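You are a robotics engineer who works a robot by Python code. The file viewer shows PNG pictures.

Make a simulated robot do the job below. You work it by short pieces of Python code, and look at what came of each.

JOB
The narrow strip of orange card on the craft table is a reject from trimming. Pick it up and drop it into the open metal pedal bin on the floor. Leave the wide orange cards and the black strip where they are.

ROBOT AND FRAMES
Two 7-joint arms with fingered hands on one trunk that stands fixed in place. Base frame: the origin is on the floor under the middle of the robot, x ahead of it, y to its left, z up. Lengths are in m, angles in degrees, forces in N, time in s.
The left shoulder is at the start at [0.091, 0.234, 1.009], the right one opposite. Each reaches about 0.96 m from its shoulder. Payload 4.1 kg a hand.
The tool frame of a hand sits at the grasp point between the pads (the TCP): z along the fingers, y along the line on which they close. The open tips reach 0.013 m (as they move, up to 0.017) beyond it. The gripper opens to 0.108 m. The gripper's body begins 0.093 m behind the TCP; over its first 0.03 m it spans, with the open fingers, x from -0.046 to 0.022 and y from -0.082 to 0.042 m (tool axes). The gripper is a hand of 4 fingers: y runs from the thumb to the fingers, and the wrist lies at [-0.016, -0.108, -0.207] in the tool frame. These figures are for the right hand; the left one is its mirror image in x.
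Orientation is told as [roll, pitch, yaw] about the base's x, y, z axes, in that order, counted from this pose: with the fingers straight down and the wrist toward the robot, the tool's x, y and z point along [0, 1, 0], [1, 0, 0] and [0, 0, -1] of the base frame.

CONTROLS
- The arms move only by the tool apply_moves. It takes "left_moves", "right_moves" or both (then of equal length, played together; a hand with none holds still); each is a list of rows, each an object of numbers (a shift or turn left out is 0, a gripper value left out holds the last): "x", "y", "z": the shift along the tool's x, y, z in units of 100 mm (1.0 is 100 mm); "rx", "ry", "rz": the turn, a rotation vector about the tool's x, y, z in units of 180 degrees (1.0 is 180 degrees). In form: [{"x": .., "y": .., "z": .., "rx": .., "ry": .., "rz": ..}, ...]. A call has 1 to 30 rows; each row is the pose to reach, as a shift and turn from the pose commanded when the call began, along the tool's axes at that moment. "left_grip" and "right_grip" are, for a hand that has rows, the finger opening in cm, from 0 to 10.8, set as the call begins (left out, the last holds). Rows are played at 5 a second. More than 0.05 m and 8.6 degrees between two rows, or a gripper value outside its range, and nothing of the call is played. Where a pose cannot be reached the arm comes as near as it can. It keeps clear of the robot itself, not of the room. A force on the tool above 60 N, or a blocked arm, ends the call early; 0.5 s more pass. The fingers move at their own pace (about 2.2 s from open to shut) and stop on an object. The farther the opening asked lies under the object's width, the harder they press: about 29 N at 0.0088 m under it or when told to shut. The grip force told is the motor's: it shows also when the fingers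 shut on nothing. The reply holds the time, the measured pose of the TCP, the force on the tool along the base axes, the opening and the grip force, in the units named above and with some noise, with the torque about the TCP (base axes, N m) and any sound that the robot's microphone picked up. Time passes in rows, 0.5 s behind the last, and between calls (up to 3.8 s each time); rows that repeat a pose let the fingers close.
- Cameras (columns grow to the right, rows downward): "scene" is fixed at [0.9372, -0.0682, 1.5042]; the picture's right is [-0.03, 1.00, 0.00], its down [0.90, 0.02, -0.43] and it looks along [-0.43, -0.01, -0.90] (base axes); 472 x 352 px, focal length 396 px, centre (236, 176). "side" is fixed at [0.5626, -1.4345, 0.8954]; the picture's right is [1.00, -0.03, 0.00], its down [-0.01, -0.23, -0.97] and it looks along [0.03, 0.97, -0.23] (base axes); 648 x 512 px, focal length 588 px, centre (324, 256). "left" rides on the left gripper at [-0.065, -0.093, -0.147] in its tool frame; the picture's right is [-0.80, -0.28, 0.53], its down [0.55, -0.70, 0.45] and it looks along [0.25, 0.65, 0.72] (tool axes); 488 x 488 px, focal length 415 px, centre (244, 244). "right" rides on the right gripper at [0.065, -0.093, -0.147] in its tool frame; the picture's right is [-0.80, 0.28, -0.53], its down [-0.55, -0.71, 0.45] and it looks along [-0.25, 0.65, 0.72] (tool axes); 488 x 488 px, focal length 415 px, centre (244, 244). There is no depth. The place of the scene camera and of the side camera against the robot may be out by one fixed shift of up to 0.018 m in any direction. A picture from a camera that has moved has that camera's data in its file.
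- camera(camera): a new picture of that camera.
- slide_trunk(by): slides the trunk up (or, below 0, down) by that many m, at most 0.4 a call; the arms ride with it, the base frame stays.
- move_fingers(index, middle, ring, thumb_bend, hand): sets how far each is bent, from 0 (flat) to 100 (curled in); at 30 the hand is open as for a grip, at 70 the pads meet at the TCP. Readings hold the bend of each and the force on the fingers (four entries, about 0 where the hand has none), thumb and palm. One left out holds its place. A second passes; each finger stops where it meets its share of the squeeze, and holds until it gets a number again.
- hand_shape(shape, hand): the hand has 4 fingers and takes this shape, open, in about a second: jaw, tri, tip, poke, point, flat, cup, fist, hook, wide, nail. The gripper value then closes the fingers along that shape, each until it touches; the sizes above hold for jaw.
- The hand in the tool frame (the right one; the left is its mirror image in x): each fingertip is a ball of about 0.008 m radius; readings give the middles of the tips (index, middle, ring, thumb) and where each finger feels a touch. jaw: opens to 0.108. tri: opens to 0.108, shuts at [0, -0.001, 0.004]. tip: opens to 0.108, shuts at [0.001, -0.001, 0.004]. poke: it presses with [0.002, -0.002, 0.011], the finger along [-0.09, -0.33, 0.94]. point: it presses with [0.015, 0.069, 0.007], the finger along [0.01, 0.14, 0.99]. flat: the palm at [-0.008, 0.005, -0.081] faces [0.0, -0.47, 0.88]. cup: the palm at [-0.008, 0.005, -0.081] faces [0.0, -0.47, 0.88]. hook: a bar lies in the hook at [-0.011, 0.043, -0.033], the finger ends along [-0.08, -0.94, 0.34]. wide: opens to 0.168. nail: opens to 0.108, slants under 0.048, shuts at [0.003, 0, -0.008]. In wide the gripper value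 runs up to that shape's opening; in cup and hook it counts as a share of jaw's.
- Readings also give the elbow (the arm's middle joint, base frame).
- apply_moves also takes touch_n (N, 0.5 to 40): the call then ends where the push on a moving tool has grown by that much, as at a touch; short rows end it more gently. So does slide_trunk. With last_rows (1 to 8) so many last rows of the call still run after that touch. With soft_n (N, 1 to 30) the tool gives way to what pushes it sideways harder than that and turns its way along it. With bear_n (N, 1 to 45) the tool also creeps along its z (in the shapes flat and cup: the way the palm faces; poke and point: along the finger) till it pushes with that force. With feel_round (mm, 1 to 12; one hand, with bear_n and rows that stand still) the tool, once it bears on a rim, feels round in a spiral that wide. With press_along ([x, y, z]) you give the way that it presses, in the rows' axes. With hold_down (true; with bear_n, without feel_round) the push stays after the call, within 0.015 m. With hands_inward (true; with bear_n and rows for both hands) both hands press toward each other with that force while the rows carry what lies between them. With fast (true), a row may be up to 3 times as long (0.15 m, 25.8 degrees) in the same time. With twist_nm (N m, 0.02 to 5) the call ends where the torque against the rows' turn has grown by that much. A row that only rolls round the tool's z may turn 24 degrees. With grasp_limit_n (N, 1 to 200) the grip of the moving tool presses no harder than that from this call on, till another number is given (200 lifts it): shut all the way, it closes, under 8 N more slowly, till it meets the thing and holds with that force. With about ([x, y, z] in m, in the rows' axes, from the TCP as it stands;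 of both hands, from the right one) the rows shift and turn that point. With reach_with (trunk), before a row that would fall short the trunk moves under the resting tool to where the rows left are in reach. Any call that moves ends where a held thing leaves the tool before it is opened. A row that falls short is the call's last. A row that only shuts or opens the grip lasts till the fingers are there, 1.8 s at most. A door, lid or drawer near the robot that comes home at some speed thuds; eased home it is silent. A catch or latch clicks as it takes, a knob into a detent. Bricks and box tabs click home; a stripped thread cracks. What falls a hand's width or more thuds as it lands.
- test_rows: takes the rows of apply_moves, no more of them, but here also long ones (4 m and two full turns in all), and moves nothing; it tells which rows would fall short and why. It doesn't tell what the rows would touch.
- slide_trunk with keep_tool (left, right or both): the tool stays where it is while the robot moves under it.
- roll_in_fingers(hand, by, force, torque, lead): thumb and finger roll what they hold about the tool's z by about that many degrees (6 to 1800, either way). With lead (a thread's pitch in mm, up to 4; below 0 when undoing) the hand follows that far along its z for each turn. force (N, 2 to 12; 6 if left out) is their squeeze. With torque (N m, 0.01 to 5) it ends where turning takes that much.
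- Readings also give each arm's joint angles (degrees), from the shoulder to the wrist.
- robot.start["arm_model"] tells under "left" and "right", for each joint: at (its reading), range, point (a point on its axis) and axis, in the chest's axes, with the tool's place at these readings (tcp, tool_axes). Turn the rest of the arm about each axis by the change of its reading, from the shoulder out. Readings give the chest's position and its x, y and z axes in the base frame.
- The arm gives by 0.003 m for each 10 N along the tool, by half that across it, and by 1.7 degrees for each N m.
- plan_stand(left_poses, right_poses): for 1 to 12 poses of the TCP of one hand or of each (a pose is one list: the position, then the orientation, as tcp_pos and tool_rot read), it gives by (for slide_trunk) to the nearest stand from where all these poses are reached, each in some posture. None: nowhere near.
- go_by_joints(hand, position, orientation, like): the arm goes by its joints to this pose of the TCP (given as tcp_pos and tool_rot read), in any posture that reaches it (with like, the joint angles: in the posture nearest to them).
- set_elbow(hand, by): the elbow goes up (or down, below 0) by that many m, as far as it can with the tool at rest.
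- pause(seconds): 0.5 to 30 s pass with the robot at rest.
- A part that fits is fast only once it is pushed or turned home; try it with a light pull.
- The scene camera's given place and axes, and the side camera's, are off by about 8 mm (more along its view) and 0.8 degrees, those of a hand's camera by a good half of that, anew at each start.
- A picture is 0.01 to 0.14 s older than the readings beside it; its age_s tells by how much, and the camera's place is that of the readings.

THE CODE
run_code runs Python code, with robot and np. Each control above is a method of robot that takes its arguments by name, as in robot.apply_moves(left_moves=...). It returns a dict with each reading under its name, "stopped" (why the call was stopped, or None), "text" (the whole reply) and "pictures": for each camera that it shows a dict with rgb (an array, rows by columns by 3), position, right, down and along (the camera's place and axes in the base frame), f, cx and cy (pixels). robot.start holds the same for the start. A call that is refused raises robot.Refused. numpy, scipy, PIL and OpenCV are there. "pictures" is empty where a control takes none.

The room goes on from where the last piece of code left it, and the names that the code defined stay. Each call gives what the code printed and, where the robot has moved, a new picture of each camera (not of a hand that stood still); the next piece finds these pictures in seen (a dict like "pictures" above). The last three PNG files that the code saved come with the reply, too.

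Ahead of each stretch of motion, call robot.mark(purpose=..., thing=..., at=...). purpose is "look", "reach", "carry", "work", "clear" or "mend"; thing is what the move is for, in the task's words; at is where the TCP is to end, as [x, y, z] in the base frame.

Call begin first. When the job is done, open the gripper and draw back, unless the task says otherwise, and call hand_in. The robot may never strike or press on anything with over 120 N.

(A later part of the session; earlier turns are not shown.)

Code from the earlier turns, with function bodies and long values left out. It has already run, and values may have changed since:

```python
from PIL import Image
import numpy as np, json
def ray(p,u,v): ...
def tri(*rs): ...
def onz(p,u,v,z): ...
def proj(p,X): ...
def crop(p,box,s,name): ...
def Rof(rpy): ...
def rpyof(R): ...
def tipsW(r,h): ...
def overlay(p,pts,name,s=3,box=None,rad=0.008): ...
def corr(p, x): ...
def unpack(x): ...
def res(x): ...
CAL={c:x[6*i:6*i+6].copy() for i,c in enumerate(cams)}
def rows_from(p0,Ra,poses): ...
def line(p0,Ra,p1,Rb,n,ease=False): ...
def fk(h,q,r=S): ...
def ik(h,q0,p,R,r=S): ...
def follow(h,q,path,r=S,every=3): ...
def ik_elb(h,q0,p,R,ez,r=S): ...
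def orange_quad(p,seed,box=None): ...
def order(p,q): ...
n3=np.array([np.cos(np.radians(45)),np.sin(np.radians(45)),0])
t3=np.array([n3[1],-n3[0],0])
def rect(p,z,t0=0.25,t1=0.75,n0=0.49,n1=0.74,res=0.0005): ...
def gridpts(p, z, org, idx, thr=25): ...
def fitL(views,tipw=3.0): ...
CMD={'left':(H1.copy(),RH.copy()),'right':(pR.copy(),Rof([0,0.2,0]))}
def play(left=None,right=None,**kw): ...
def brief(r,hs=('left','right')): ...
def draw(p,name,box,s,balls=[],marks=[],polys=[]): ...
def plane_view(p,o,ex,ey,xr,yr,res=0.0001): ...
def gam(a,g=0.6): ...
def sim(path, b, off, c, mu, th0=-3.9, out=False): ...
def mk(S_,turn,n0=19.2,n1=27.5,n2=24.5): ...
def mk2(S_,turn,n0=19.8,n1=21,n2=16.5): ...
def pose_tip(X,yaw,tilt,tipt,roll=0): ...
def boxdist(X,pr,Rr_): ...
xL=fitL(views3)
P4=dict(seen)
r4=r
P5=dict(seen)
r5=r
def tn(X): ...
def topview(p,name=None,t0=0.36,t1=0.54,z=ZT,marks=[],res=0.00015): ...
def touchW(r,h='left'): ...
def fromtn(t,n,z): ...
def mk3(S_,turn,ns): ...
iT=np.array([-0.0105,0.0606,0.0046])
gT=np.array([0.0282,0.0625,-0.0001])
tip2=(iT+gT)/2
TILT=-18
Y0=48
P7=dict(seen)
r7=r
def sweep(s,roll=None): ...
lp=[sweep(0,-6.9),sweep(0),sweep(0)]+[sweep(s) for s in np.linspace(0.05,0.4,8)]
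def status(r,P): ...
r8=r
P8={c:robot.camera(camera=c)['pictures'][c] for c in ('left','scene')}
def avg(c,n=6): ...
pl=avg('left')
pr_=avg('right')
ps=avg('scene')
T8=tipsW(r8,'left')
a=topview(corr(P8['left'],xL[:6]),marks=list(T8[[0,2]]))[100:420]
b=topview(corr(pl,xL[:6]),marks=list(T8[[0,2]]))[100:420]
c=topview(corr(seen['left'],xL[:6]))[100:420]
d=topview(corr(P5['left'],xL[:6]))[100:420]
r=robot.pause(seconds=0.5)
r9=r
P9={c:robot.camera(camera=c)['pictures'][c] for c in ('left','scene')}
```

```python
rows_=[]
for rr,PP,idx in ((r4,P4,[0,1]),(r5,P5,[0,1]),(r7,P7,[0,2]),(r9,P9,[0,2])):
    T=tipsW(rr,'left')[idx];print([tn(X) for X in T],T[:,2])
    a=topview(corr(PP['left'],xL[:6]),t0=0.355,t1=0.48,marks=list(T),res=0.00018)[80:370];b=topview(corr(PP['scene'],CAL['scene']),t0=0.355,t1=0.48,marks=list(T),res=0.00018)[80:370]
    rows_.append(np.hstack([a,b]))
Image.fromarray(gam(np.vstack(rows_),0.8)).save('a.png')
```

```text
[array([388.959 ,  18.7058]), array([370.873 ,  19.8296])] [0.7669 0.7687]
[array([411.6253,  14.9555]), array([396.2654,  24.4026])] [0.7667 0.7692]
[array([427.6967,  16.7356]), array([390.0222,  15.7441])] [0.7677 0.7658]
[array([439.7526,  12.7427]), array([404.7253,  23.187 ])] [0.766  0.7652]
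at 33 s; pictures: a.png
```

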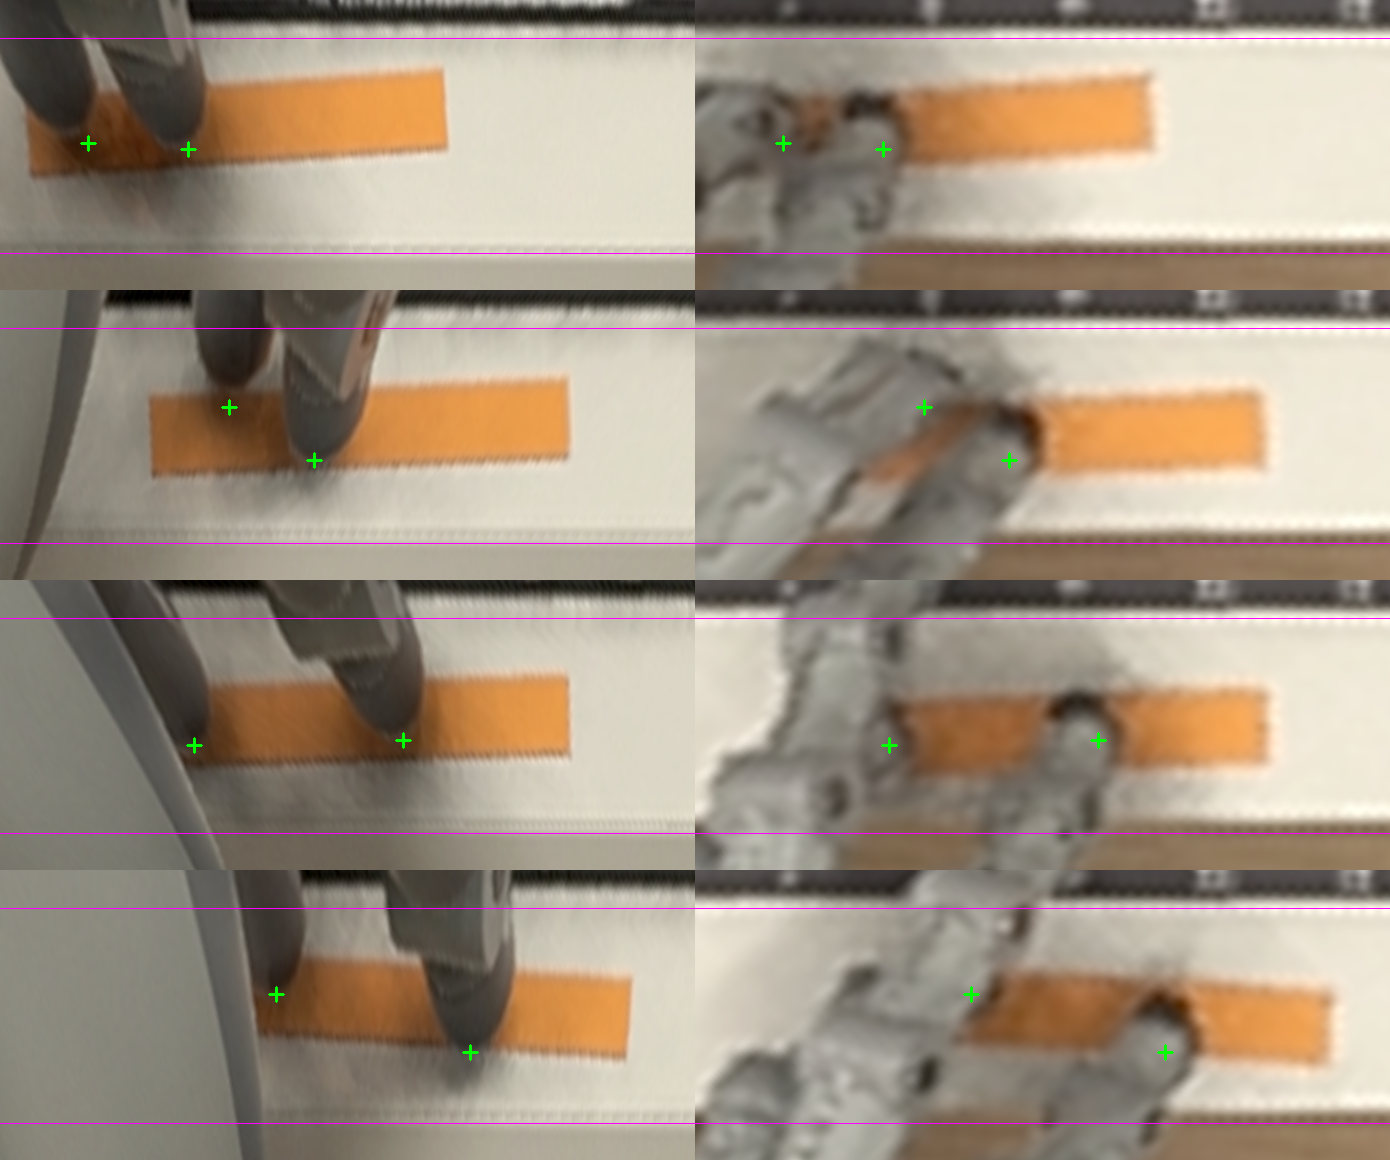

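```python
Rc=lp[-1][1];Xl=lp[-1][0]+Rc@tip2
Xm=np.array(r9['left_tcp_pos'])+Rof(r9['left_tool_rot'])@tip2;print(tn(Xl),Xl[2],tn(Xm),Xm[2])
Xl[2]=Xm[2]-0.0012   # the creep of the last call, with the arm's give
CMD['left']=(Xl-Rc@tip2,Rc)
Ynow=Y0-45*0.4;Y1=46.5;RO=-5.0
tm,nm=tn(Xm);Xg=fromtn(tm-4+0.7,nm+1.2-0.4,0.7662)
path=[pose_tip(Xl+[0,0,0.003],Ynow,TILT,tip2,-6.0),pose_tip(Xl+[0,0,0.0062],Ynow,TILT,tip2,-5.5)]
for s in (0.33,0.67,1.0):
    X=Xl+(Xg-Xl)*s;X[2]=Xg[2]+0.005;path.append(pose_tip(X,Ynow+(Y1-Ynow)*s,TILT,tip2,RO))
path+=[pose_tip(Xg+[0,0,dz],Y1,TILT,tip2,RO) for dz in (0.003,0.0012,0)]
p_,R_=path[-1];print(tn(p_+R_@iT),tn(p_+R_@gT))
dd=[round(boxdist(p_+R_@np.array(k),*CMD['right']),3) for k in ([-.065,-.093,-.147],[0.007,-.061,0.002],[-.025,-.04,-.09])];print(dd)
t=robot.test_rows(left_moves=rows_from(*CMD['left'],path))['text'];print(t[:100])
assert 'every row is in reach' in t and min(dd)>0.016
robot.mark(purpose="mend",thing="narrow strip of orange card",at=[float(v) for v in p_])
r=play(left=path);brief(r,('left',));print(r.get('left_touch'),r['left_bend'])
r10=r;P10={c:robot.camera(camera=c)['pictures'][c] for c in ('left','scene')};status(r10,P10)
```

```text
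[423.1025  18.1767] 0.7667576196881768 [421.1569  18.1193] 0.7658317670195767
[437.3516  19.2524] [398.3622  18.5862]
[np.float64(0.044), np.float64(0.04), np.float64(0.018)]
every row is in reach
left fingertips at the last pose, as now bent (base frame): [[0.689, 0.073, 0.
t 34.5 stopped None
  left tcp_pos [0.6416, 0.0353, 0.7506]
  left tool_rot [-5.3, -17.8, 48.4]
  left force [-0.4, -0.6, 2.3]
  left gripper_width 0.1082
  left grasp_force 0.8
  left finger forces [1.8, 0.0, 0.1, 0.0, 0.0, 0.1]
  left fingertips [[-0.0104, 0.0605, 0.004], [0.0107, 0.0996, -0.0084], [0.0271, 0.0622, -0.0004], [0.0074, -0.0609, 0.0019]]
  left joint angles [96.6, 25.6, -103.9, 109.3, 58.7, -105.8, 155.1]
  left elbow [0.4749, 0.2463, 1.0588]
[[-0.0095, 0.0595, 0.0108], None, None, None] [30.0, 10.0, 30.0, 22.0]
pads [array([435.9539,  18.2013]), array([398.1949,  17.2986])] [0.7662 0.7676]
at 35 s; pictures: scene, left, side, a.png
```

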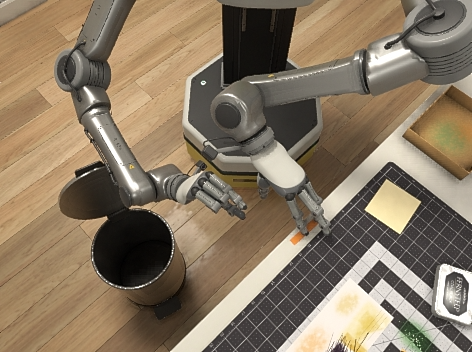

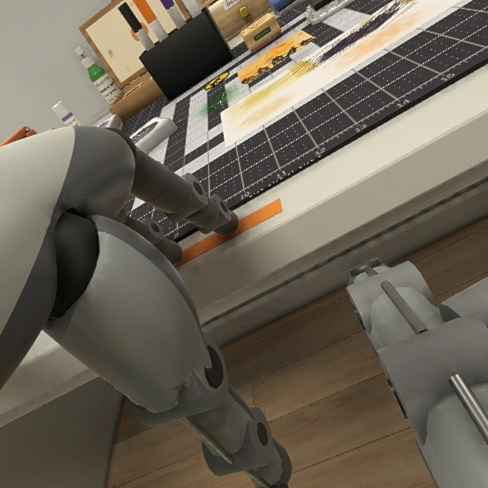

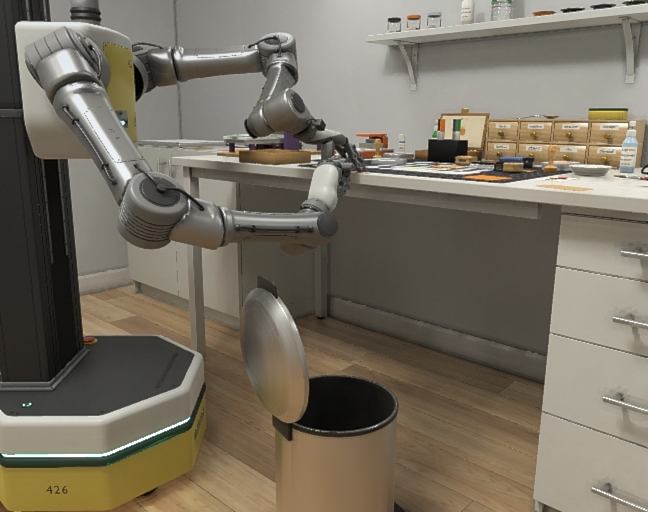

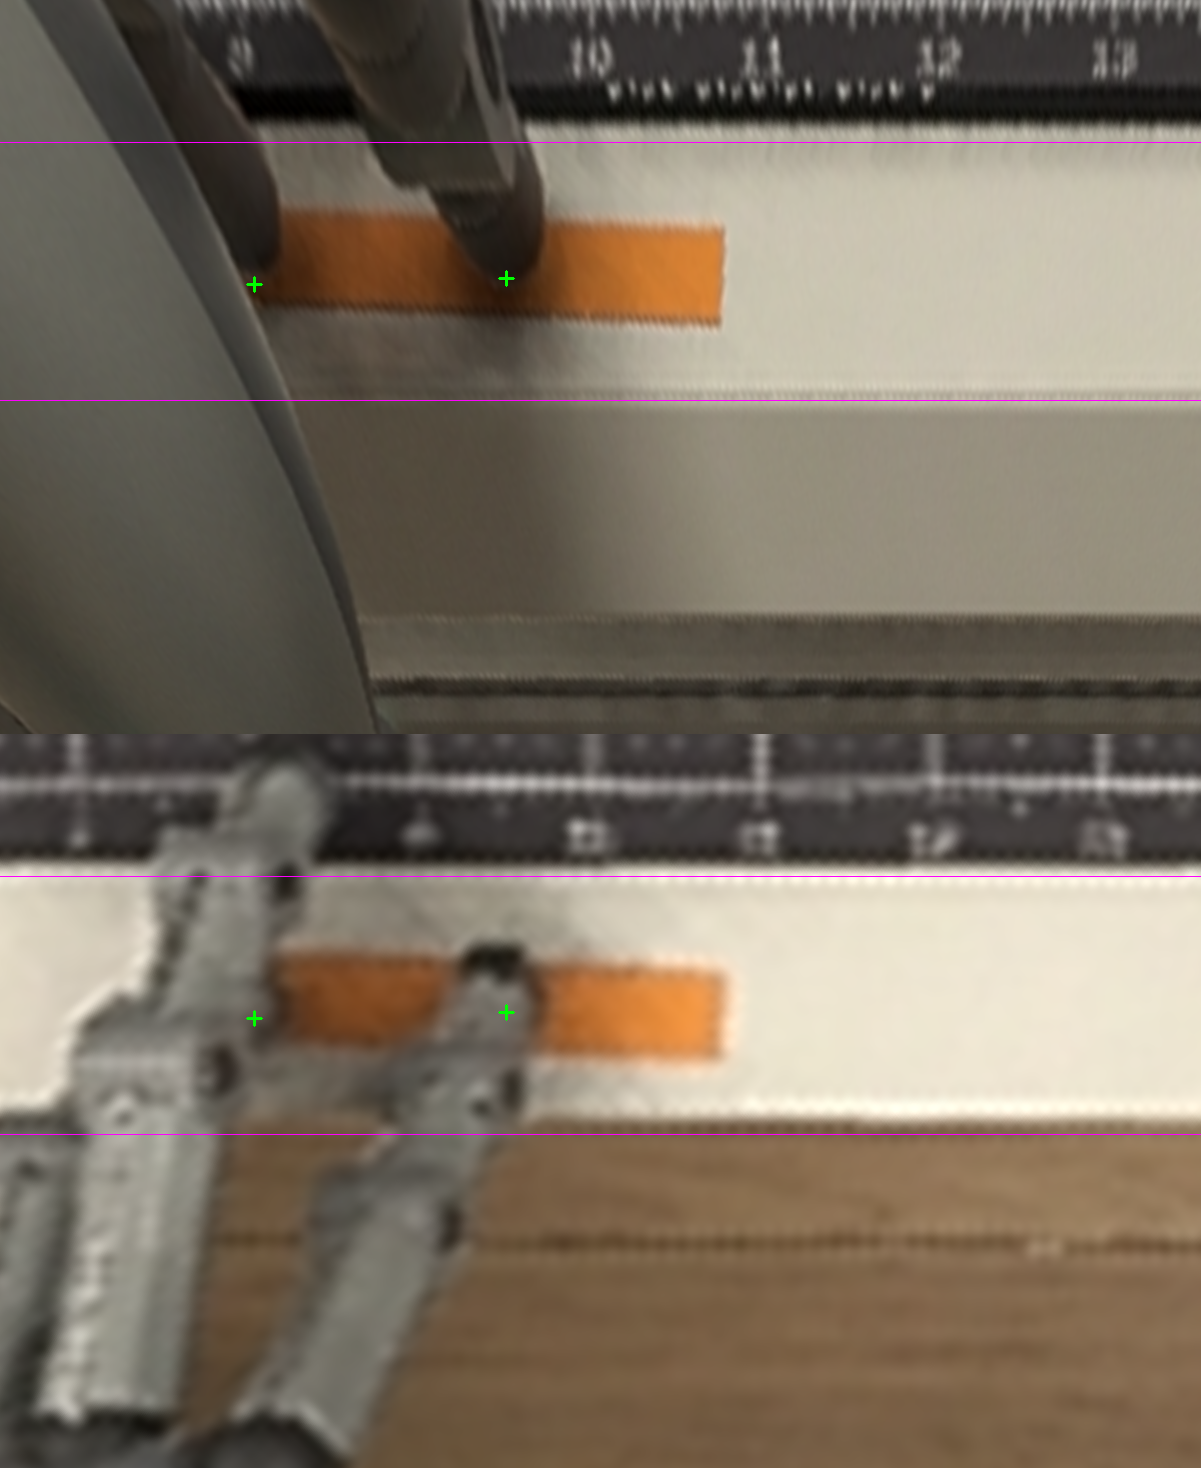

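```python
RO=-6.3;ZP=0.7651
pg=CMD['left'][0]+CMD['left'][1]@gT;pg[2]=ZP   # ring pad = pivot
def piv(dy,roll=RO,z=ZP,shift=np.zeros(3)):
    p,R=pose_tip(pg+shift,Y1-dy,TILT,gT,roll);p[2]+=z-(p+R@tip2)[2];return p,R
path=[piv(0,-5.8,0.7657),piv(0)]+[piv(d) for d in (2,4.5,7.5,10.5,13,15)]
robot.mark(purpose="work",thing="narrow strip of orange card",at=[float(v) for v in piv(24)[0]])
r=play(left=path);brief(r,('left',));print(r.get('left_touch'),r['left_bend'])
r11=r;P11={c:robot.camera(camera=c)['pictures'][c] for c in ('left','scene')};status(r11,P11)
```

```text
t 36.6 stopped None
  left tcp_pos [0.6261, 0.0422, 0.7501]
  left tool_rot [-6.6, -18.5, 33.5]
  left force [0.0, 0.3, 4.9]
  left gripper_width 0.1084
  left grasp_force 2.4
  left finger forces [1.2, 0.0, 3.8, 0.1, 0.0, 0.1]
  left fingertips [[-0.0104, 0.0605, 0.004], [0.0107, 0.0996, -0.0084], [0.0274, 0.0622, 0.0009], [0.0074, -0.0609, 0.0019]]
  left joint angles [97.2, 31.6, -109.3, 120.1, 45.1, -98.9, 151.5]
  left elbow [0.4653, 0.2848, 1.0755]
[[-0.0089, 0.0588, 0.0096], None, [0.0289, 0.0629, 0.0066], None] [30.0, 10.0, 30.0, 22.0]
pads [array([435.068 ,   7.9937]), array([398.3247,  17.5241])] [0.7667 0.766 ]
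at 37 s; pictures: scene, right, left, side, a.png
```

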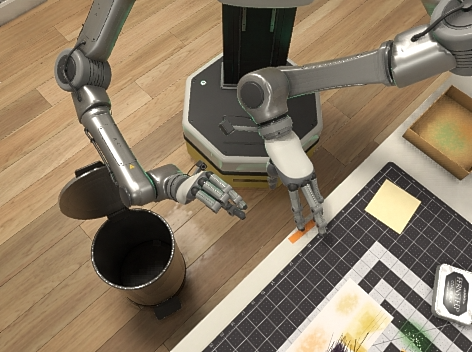

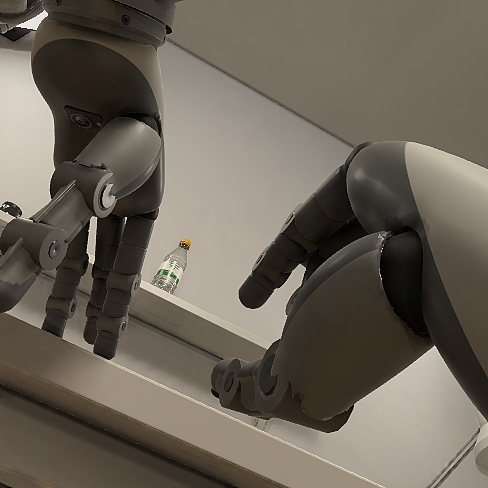

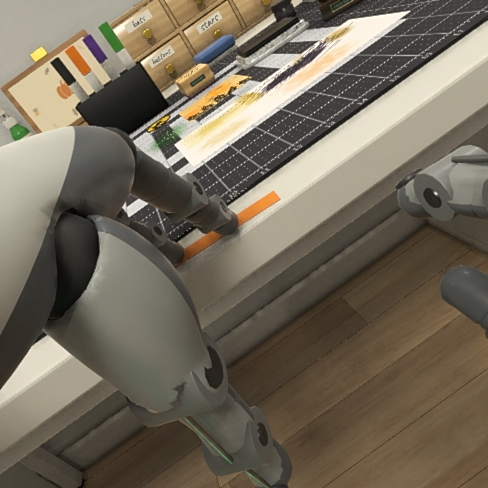

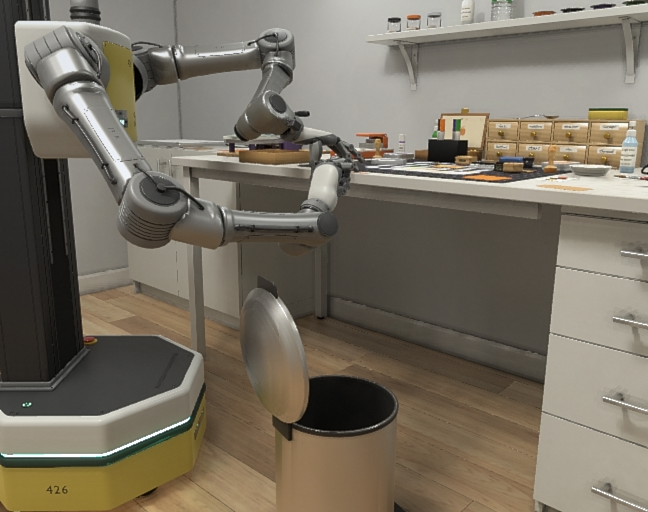

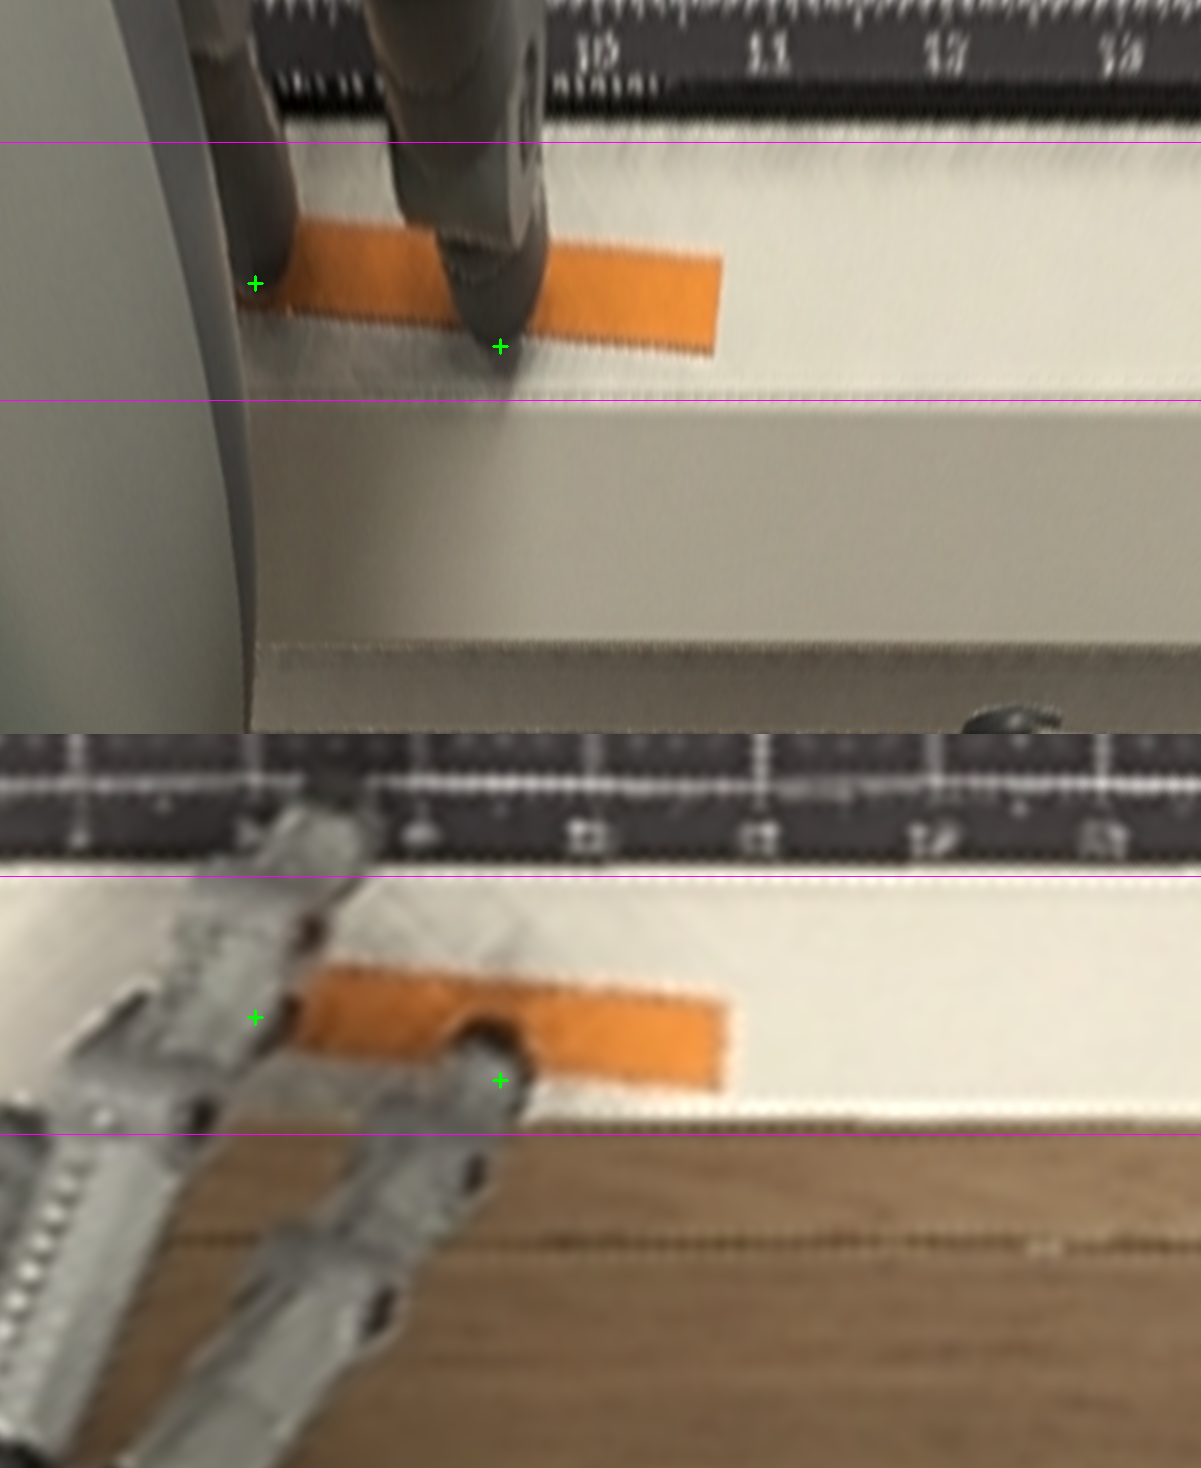

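```python
def ringpose(yaw,roll,zr,dn):
    X=pg+n3*dn;X[2]=zr;return pose_tip(X,yaw,TILT,gT,roll)
Ya=Y1-15;Yb=45.5
path=[ringpose(Ya,-8.2,0.7659,0),ringpose(Ya,-10,0.7661,0.001),ringpose(Ya,-10,0.7661,0.004),ringpose(Ya,-10,0.7661,0.007),ringpose(Ya+2,-10,0.7661,0.008),
ringpose(Ya+8,-10,0.7661,0.008),ringpose(Yb,-9.5,0.7661,0.008),ringpose(Yb,-6.5,0.7661,0.008),ringpose(Yb,-3.5,0.7657,0.008)]
p_,R_=path[-1];print(tn(p_+R_@iT),tn(p_+R_@gT),(p_+R_@iT)[2])
dd=[round(boxdist(p_+R_@np.array(k),*CMD['right']),3) for k in ([-.065,-.093,-.147],[0.007,-.061,0.002],[-.025,-.04,-.09])];print(dd)
t=robot.test_rows(left_moves=rows_from(*CMD['left'],path))['text'];print(t[:100])
assert 'every row is in reach' in t and min(dd)>0.016
robot.mark(purpose="mend",thing="narrow strip of orange card",at=[float(v) for v in p_])
r=play(left=path);brief(r,('left',));print(r.get('left_touch'),r['left_bend'])
r12=r;P12={c:robot.camera(camera=c)['pictures'][c] for c in ('left','scene')};status(r12,P12)
```

```text
[437.3004  26.5714] [398.3622  26.5862] 0.7630149130711129
[np.float64(0.041), np.float64(0.043), np.float64(0.018)]
every row is in reach
left fingertips at the last pose, as now bent (base frame): [[0.694, 0.078, 0.
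t 38.9 stopped None
  left tcp_pos [0.6462, 0.0405, 0.7496]
  left tool_rot [-3.7, -18.6, 46.6]
  left force [-0.3, -0.3, 3.9]
  left gripper_width 0.1094
  left grasp_force 2.5
  left finger forces [3.1, 0.0, 0.8, 0.0, 0.0, 0.1]
  left fingertips [[-0.0107, 0.0615, 0.0037], [0.0107, 0.0996, -0.0084], [0.0277, 0.0619, 0.0007], [0.0074, -0.0609, 0.0019]]
  left joint angles [96.0, 25.8, -104.8, 108.7, 57.3, -105.3, 152.8]
  left elbow [0.4746, 0.2492, 1.062]
[[-0.0102, 0.0595, 0.0092], None, [0.0287, 0.0603, 0.0067], None] [29.0, 10.0, 30.0, 21.0]
pads [array([437.5526,  25.5971]), array([399.048 ,  24.7363])] [0.7664 0.767 ]
at 39 s; pictures: scene, left, side, a.png
```

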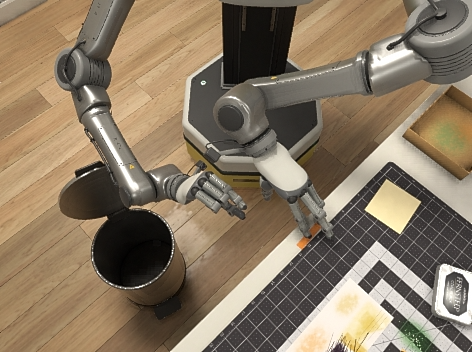

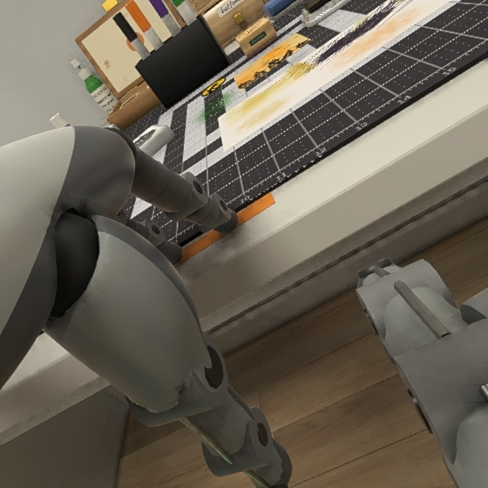

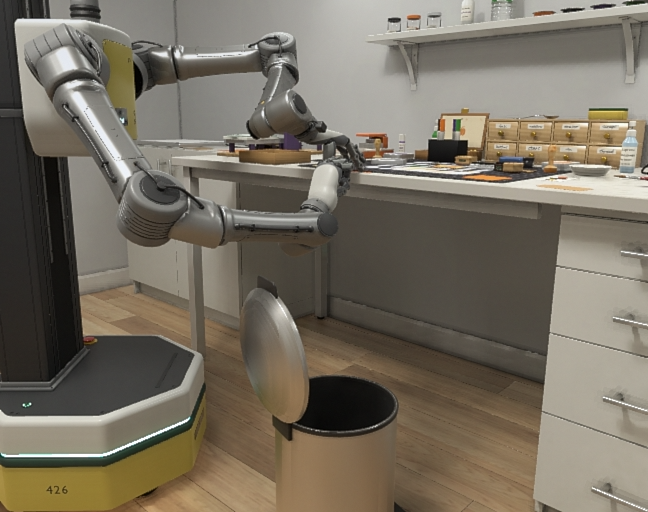

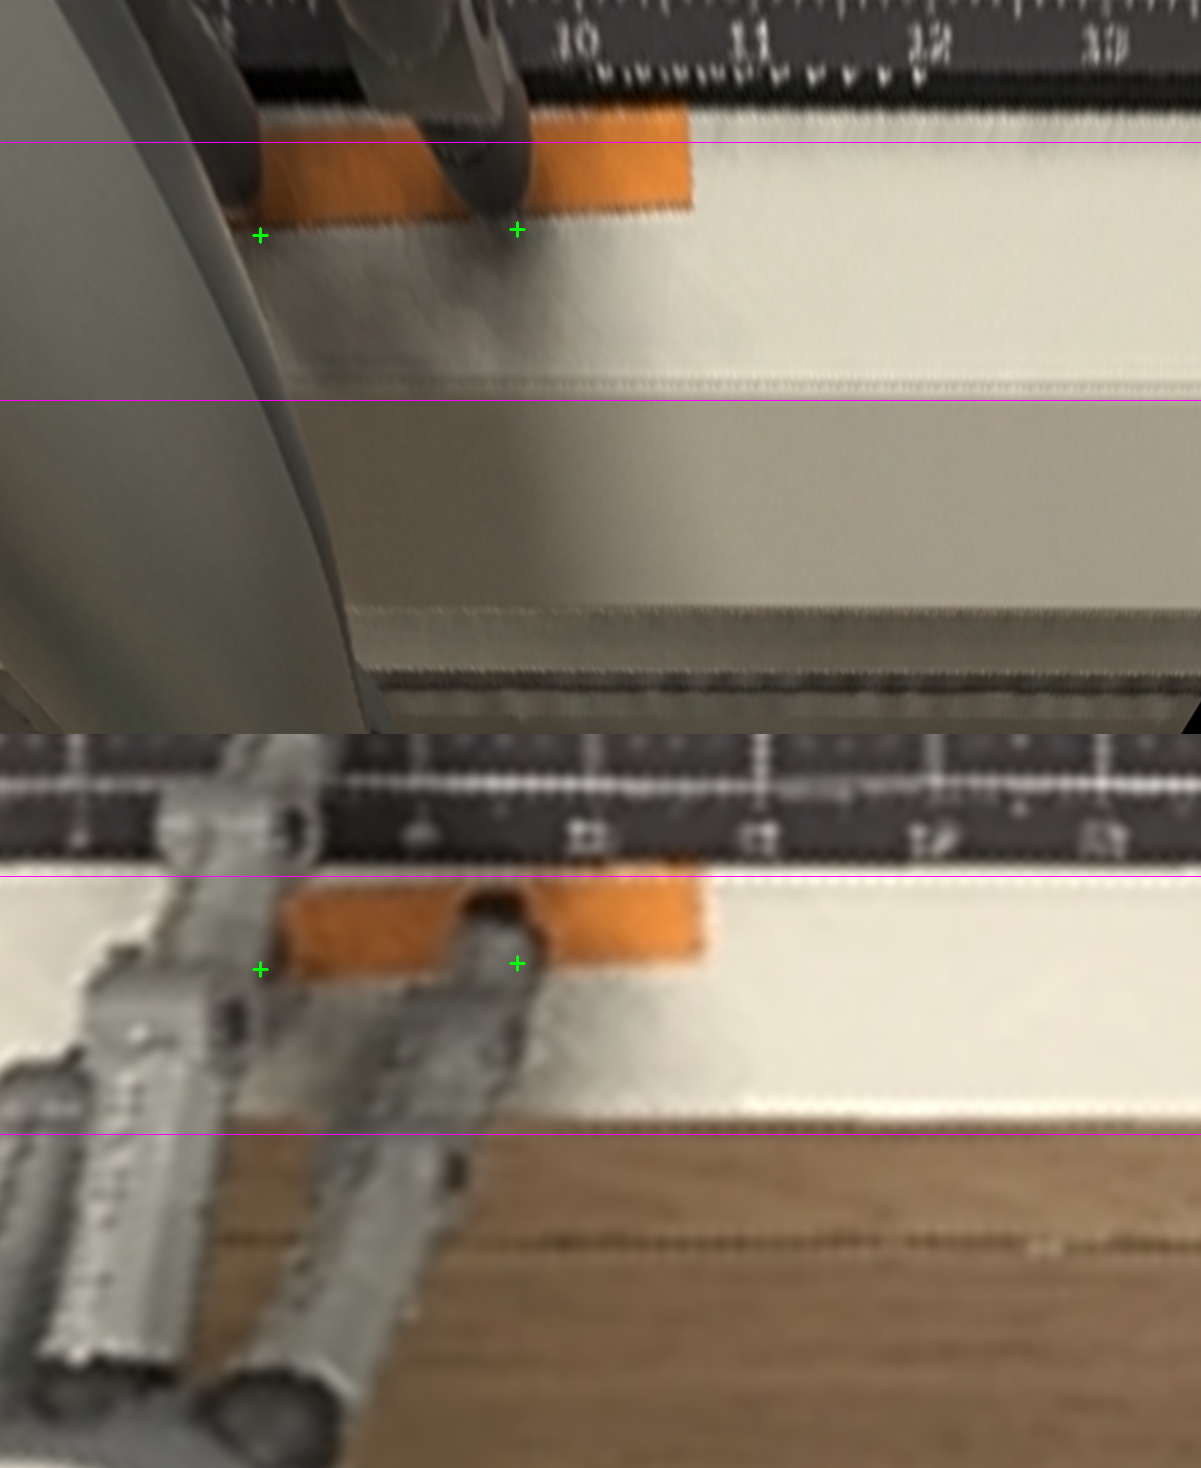

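```python
pg2=CMD['left'][0]+CMD['left'][1]@gT;pg2[2]=0.7661
def arc(dy,roll=-12,dt=None,dn=None,z=0.7661):
    dt=0.55*dy if dt is None else dt;dn=-0.13*dy if dn is None else dn
    X=pg2+t3*dt/1000+n3*dn/1000;X[2]=z;return pose_tip(X,Yb-dy,TILT,gT,roll)
path=[arc(0,-7,z=0.7659),arc(0,-10.5)]+[arc(d) for d in (1.5,4,7,10,13,16,19,22)]
dd=np.array([[boxdist(p_+R_@np.array(k),*CMD['right']) for k in ([-.065,-.093,-.147],[0.007,-.061,0.002],[-.025,-.04,-.09])] for p_,R_ in path]).min(0);print(dd)
t=robot.test_rows(left_moves=rows_from(*CMD['left'],path))['text'];print(t[:100])
assert 'every row is in reach' in t and min(dd)>0.016
robot.mark(purpose="work",thing="narrow strip of orange card",at=[float(v) for v in arc(44)[0]])
r=play(left=path);brief(r,('left',));print(r.get('left_touch'),r['left_bend'])
r13=r;P13={c:robot.camera(camera=c)['pictures'][c] for c in ('left','scene')};status(r13,P13)
```

```text
[0.0462 0.0387 0.0214]
every row is in reach
left fingertips at the last pose, as now bent (base frame): [[0.69, 0.06, 0.76
t 41.5 stopped None
  left tcp_pos [0.6328, 0.0425, 0.7512]
  left tool_rot [-12.3, -17.7, 27.2]
  left force [0.3, -0.1, 1.2]
  left gripper_width 0.1077
  left grasp_force 0.3
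  left finger forces [0.0, 0.0, 0.6, 0.0, 0.0, 0.1]
  left fingertips [[-0.0093, 0.0603, 0.0041], [0.0107, 0.0996, -0.0084], [0.0358, 0.0671, -0.0015], [0.0074, -0.0609, 0.0019]]
  left joint angles [96.3, 36.7, -112.2, 123.3, 33.7, -90.8, 150.9]
  left elbow [0.4614, 0.3165, 1.0753]
[None, None, [0.0359, 0.065, 0.0043], None] [30.0, 10.0, 27.0, 21.0]
pads [array([444.6373,  10.2461]), array([403.9108,  31.4466])] [0.7676 0.7657]
at 42 s; pictures: scene, right, left, side, a.png
```

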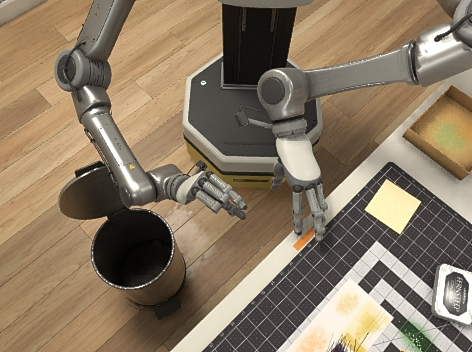

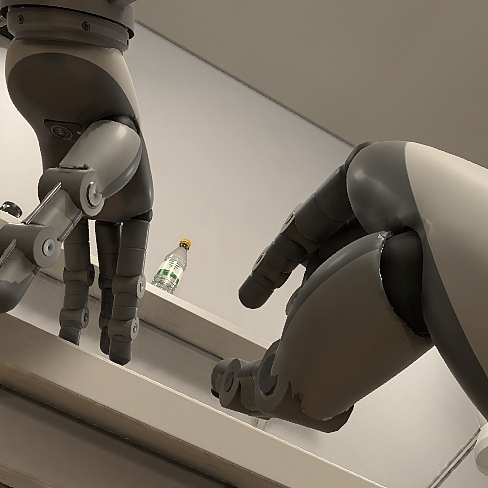

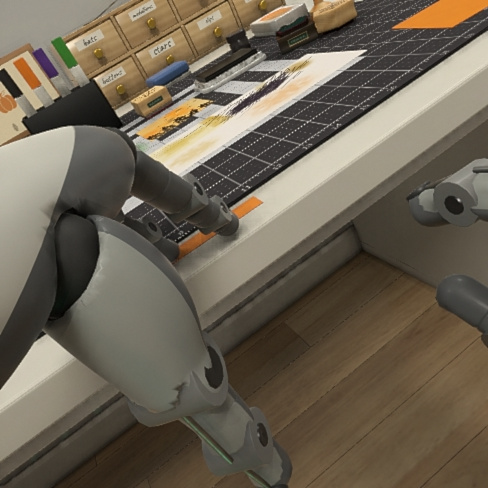

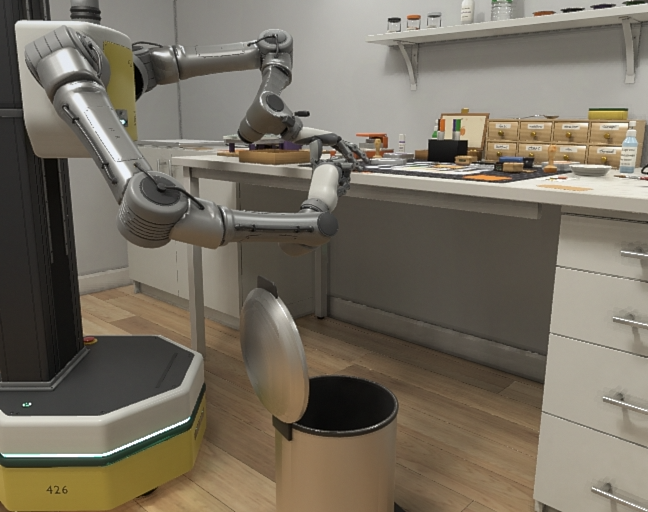

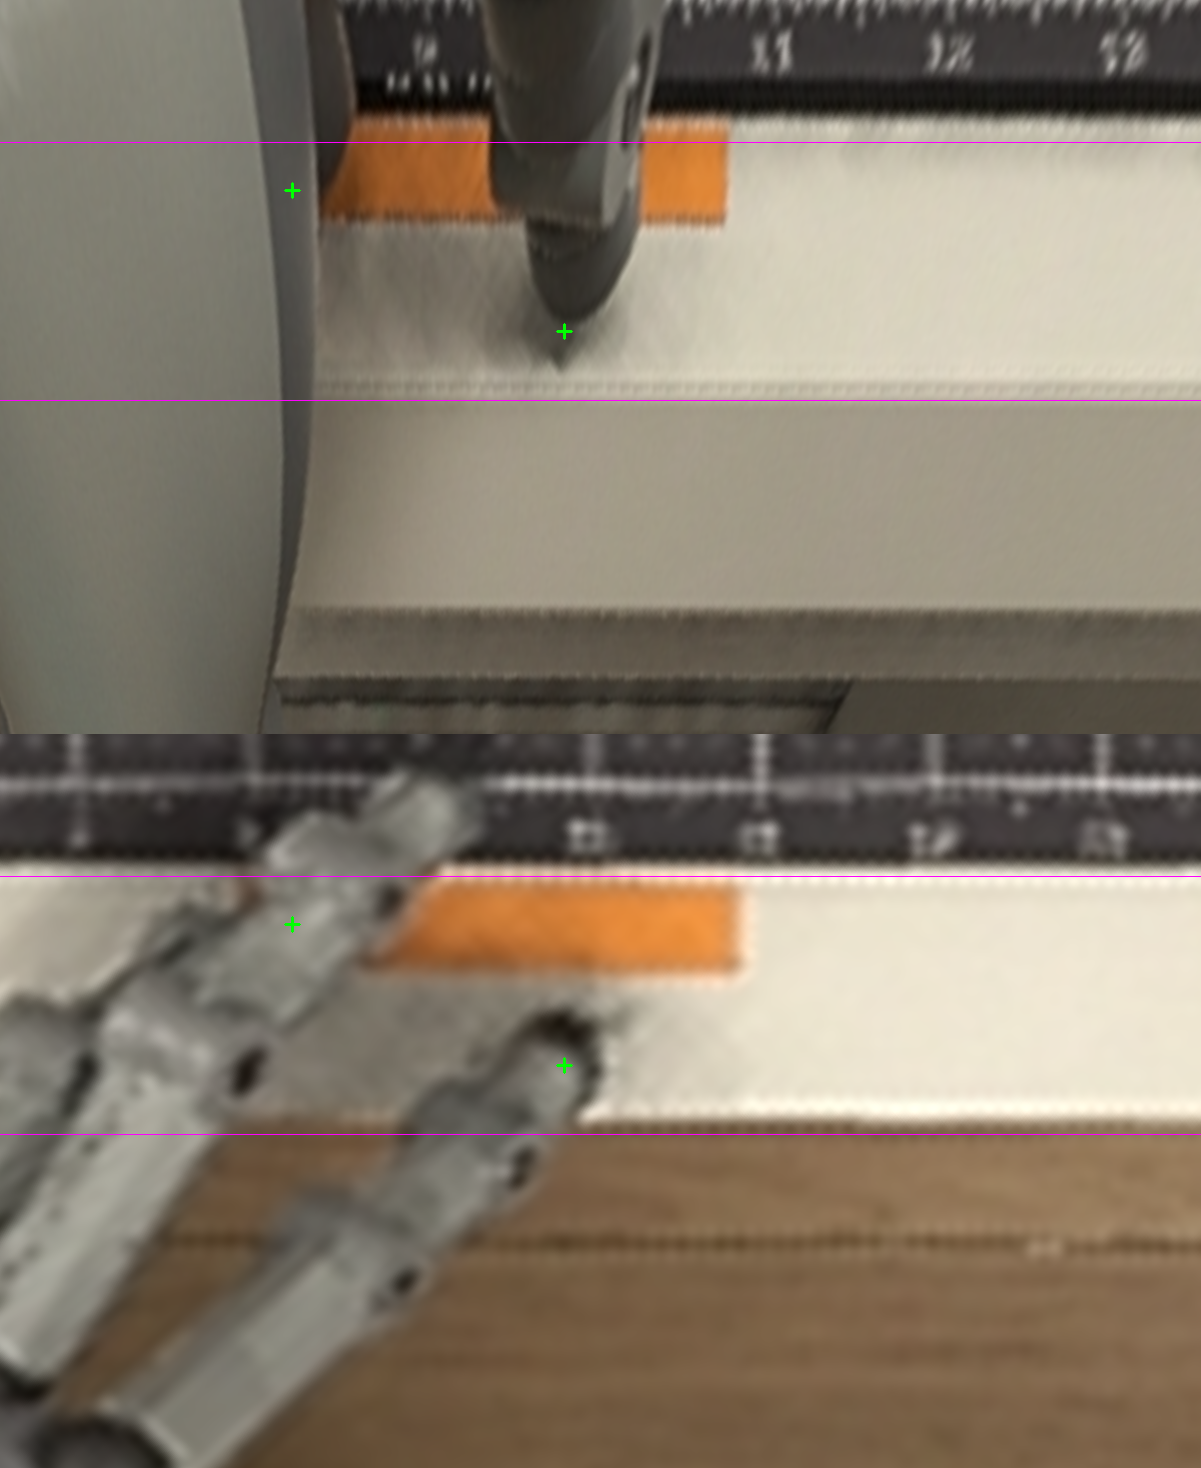

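```python
pcmd,Rc=CMD['left'];Xi=pcmd+Rc@iT;Ynow=Yb-22;print(tn(Xi),Xi[2])
Y2=25;RO=4
Xg=fromtn(449,30.5,0.7650)
path=[(pcmd+[0,0,0.004],Rc)]
path+=[pose_tip(Xi+[0,0,0.006],Ynow,TILT,iT,-7),pose_tip(Xi+(Xg-Xi)*0.35+[0,0,0.007],Ynow,TILT,iT,-1)]
path+=[pose_tip(np.r_[(Xi+(Xg-Xi)*0.8)[:2],0.7735],Y2,TILT,iT,RO)]+[pose_tip(Xg+[0,0,dz],Y2,TILT,iT,RO) for dz in (0.0065,0.0035,0.0015,0)]
print([round((p_+R_@gT)[2],4) for p_,R_ in path])
dd=np.array([[boxdist(p_+R_@np.array(k),*CMD['right']) for k in ([-.065,-.093,-.147],[0.007,-.061,0.002],[-.025,-.04,-.09])] for p_,R_ in path]).min(0);print(dd)
t=robot.test_rows(left_moves=rows_from(*CMD['left'],path))['text'];print(t[:100])
assert 'every row is in reach' in t and min(dd)>0.016
robot.mark(purpose="mend",thing="narrow strip of orange card",at=[float(v) for v in path[-1][0]])
r=play(left=path);brief(r,('left',));print(r.get('left_touch'),r['left_bend'])
r14=r;P14={c:robot.camera(camera=c)['pictures'][c] for c in ('left','scene')};status(r14,P14)
```

```text
[446.5308   9.1372] 0.7691995942415342
[np.float64(0.7701), np.float64(0.7755), np.float64(0.7791), np.float64(0.7812), np.float64(0.7792), np.float64(0.7762), np.float64(0.7742), np.float64(0.7727)]
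[0.0529 0.0715 0.0424]
every row is in reach
left fingertips at the last pose, as now bent (base frame): [[0.705, 0.072, 0.
t 44.2 stopped None
  left tcp_pos [0.6464, 0.0571, 0.7508]
  left tool_rot [4.1, -18.1, 23.8]
  left force [-1.5, -0.1, 2.8]
  left gripper_width 0.1091
  left grasp_force 2.2
  left finger forces [3.0, 0.0, 0.0, 0.0, 0.1, 0.0]
  left fingertips [[-0.0086, 0.0621, 0.004], [0.0107, 0.0996, -0.0084], [0.0277, 0.0624, -0.0007], [0.0074, -0.0609, 0.0019]]
  left joint angles [100.2, 32.1, -112.7, 116.5, 46.8, -92.6, 138.4]
  left elbow [0.4643, 0.2834, 1.0939]
[[-0.0101, 0.0601, 0.0091], None, None, None] [30.0, 10.0, 30.0, 21.0]
pads [array([446.2918,  31.3171]), array([412.1332,  42.4452])] [0.7657 0.7727]
at 44 s; pictures: scene, right, left, side, a.png
```

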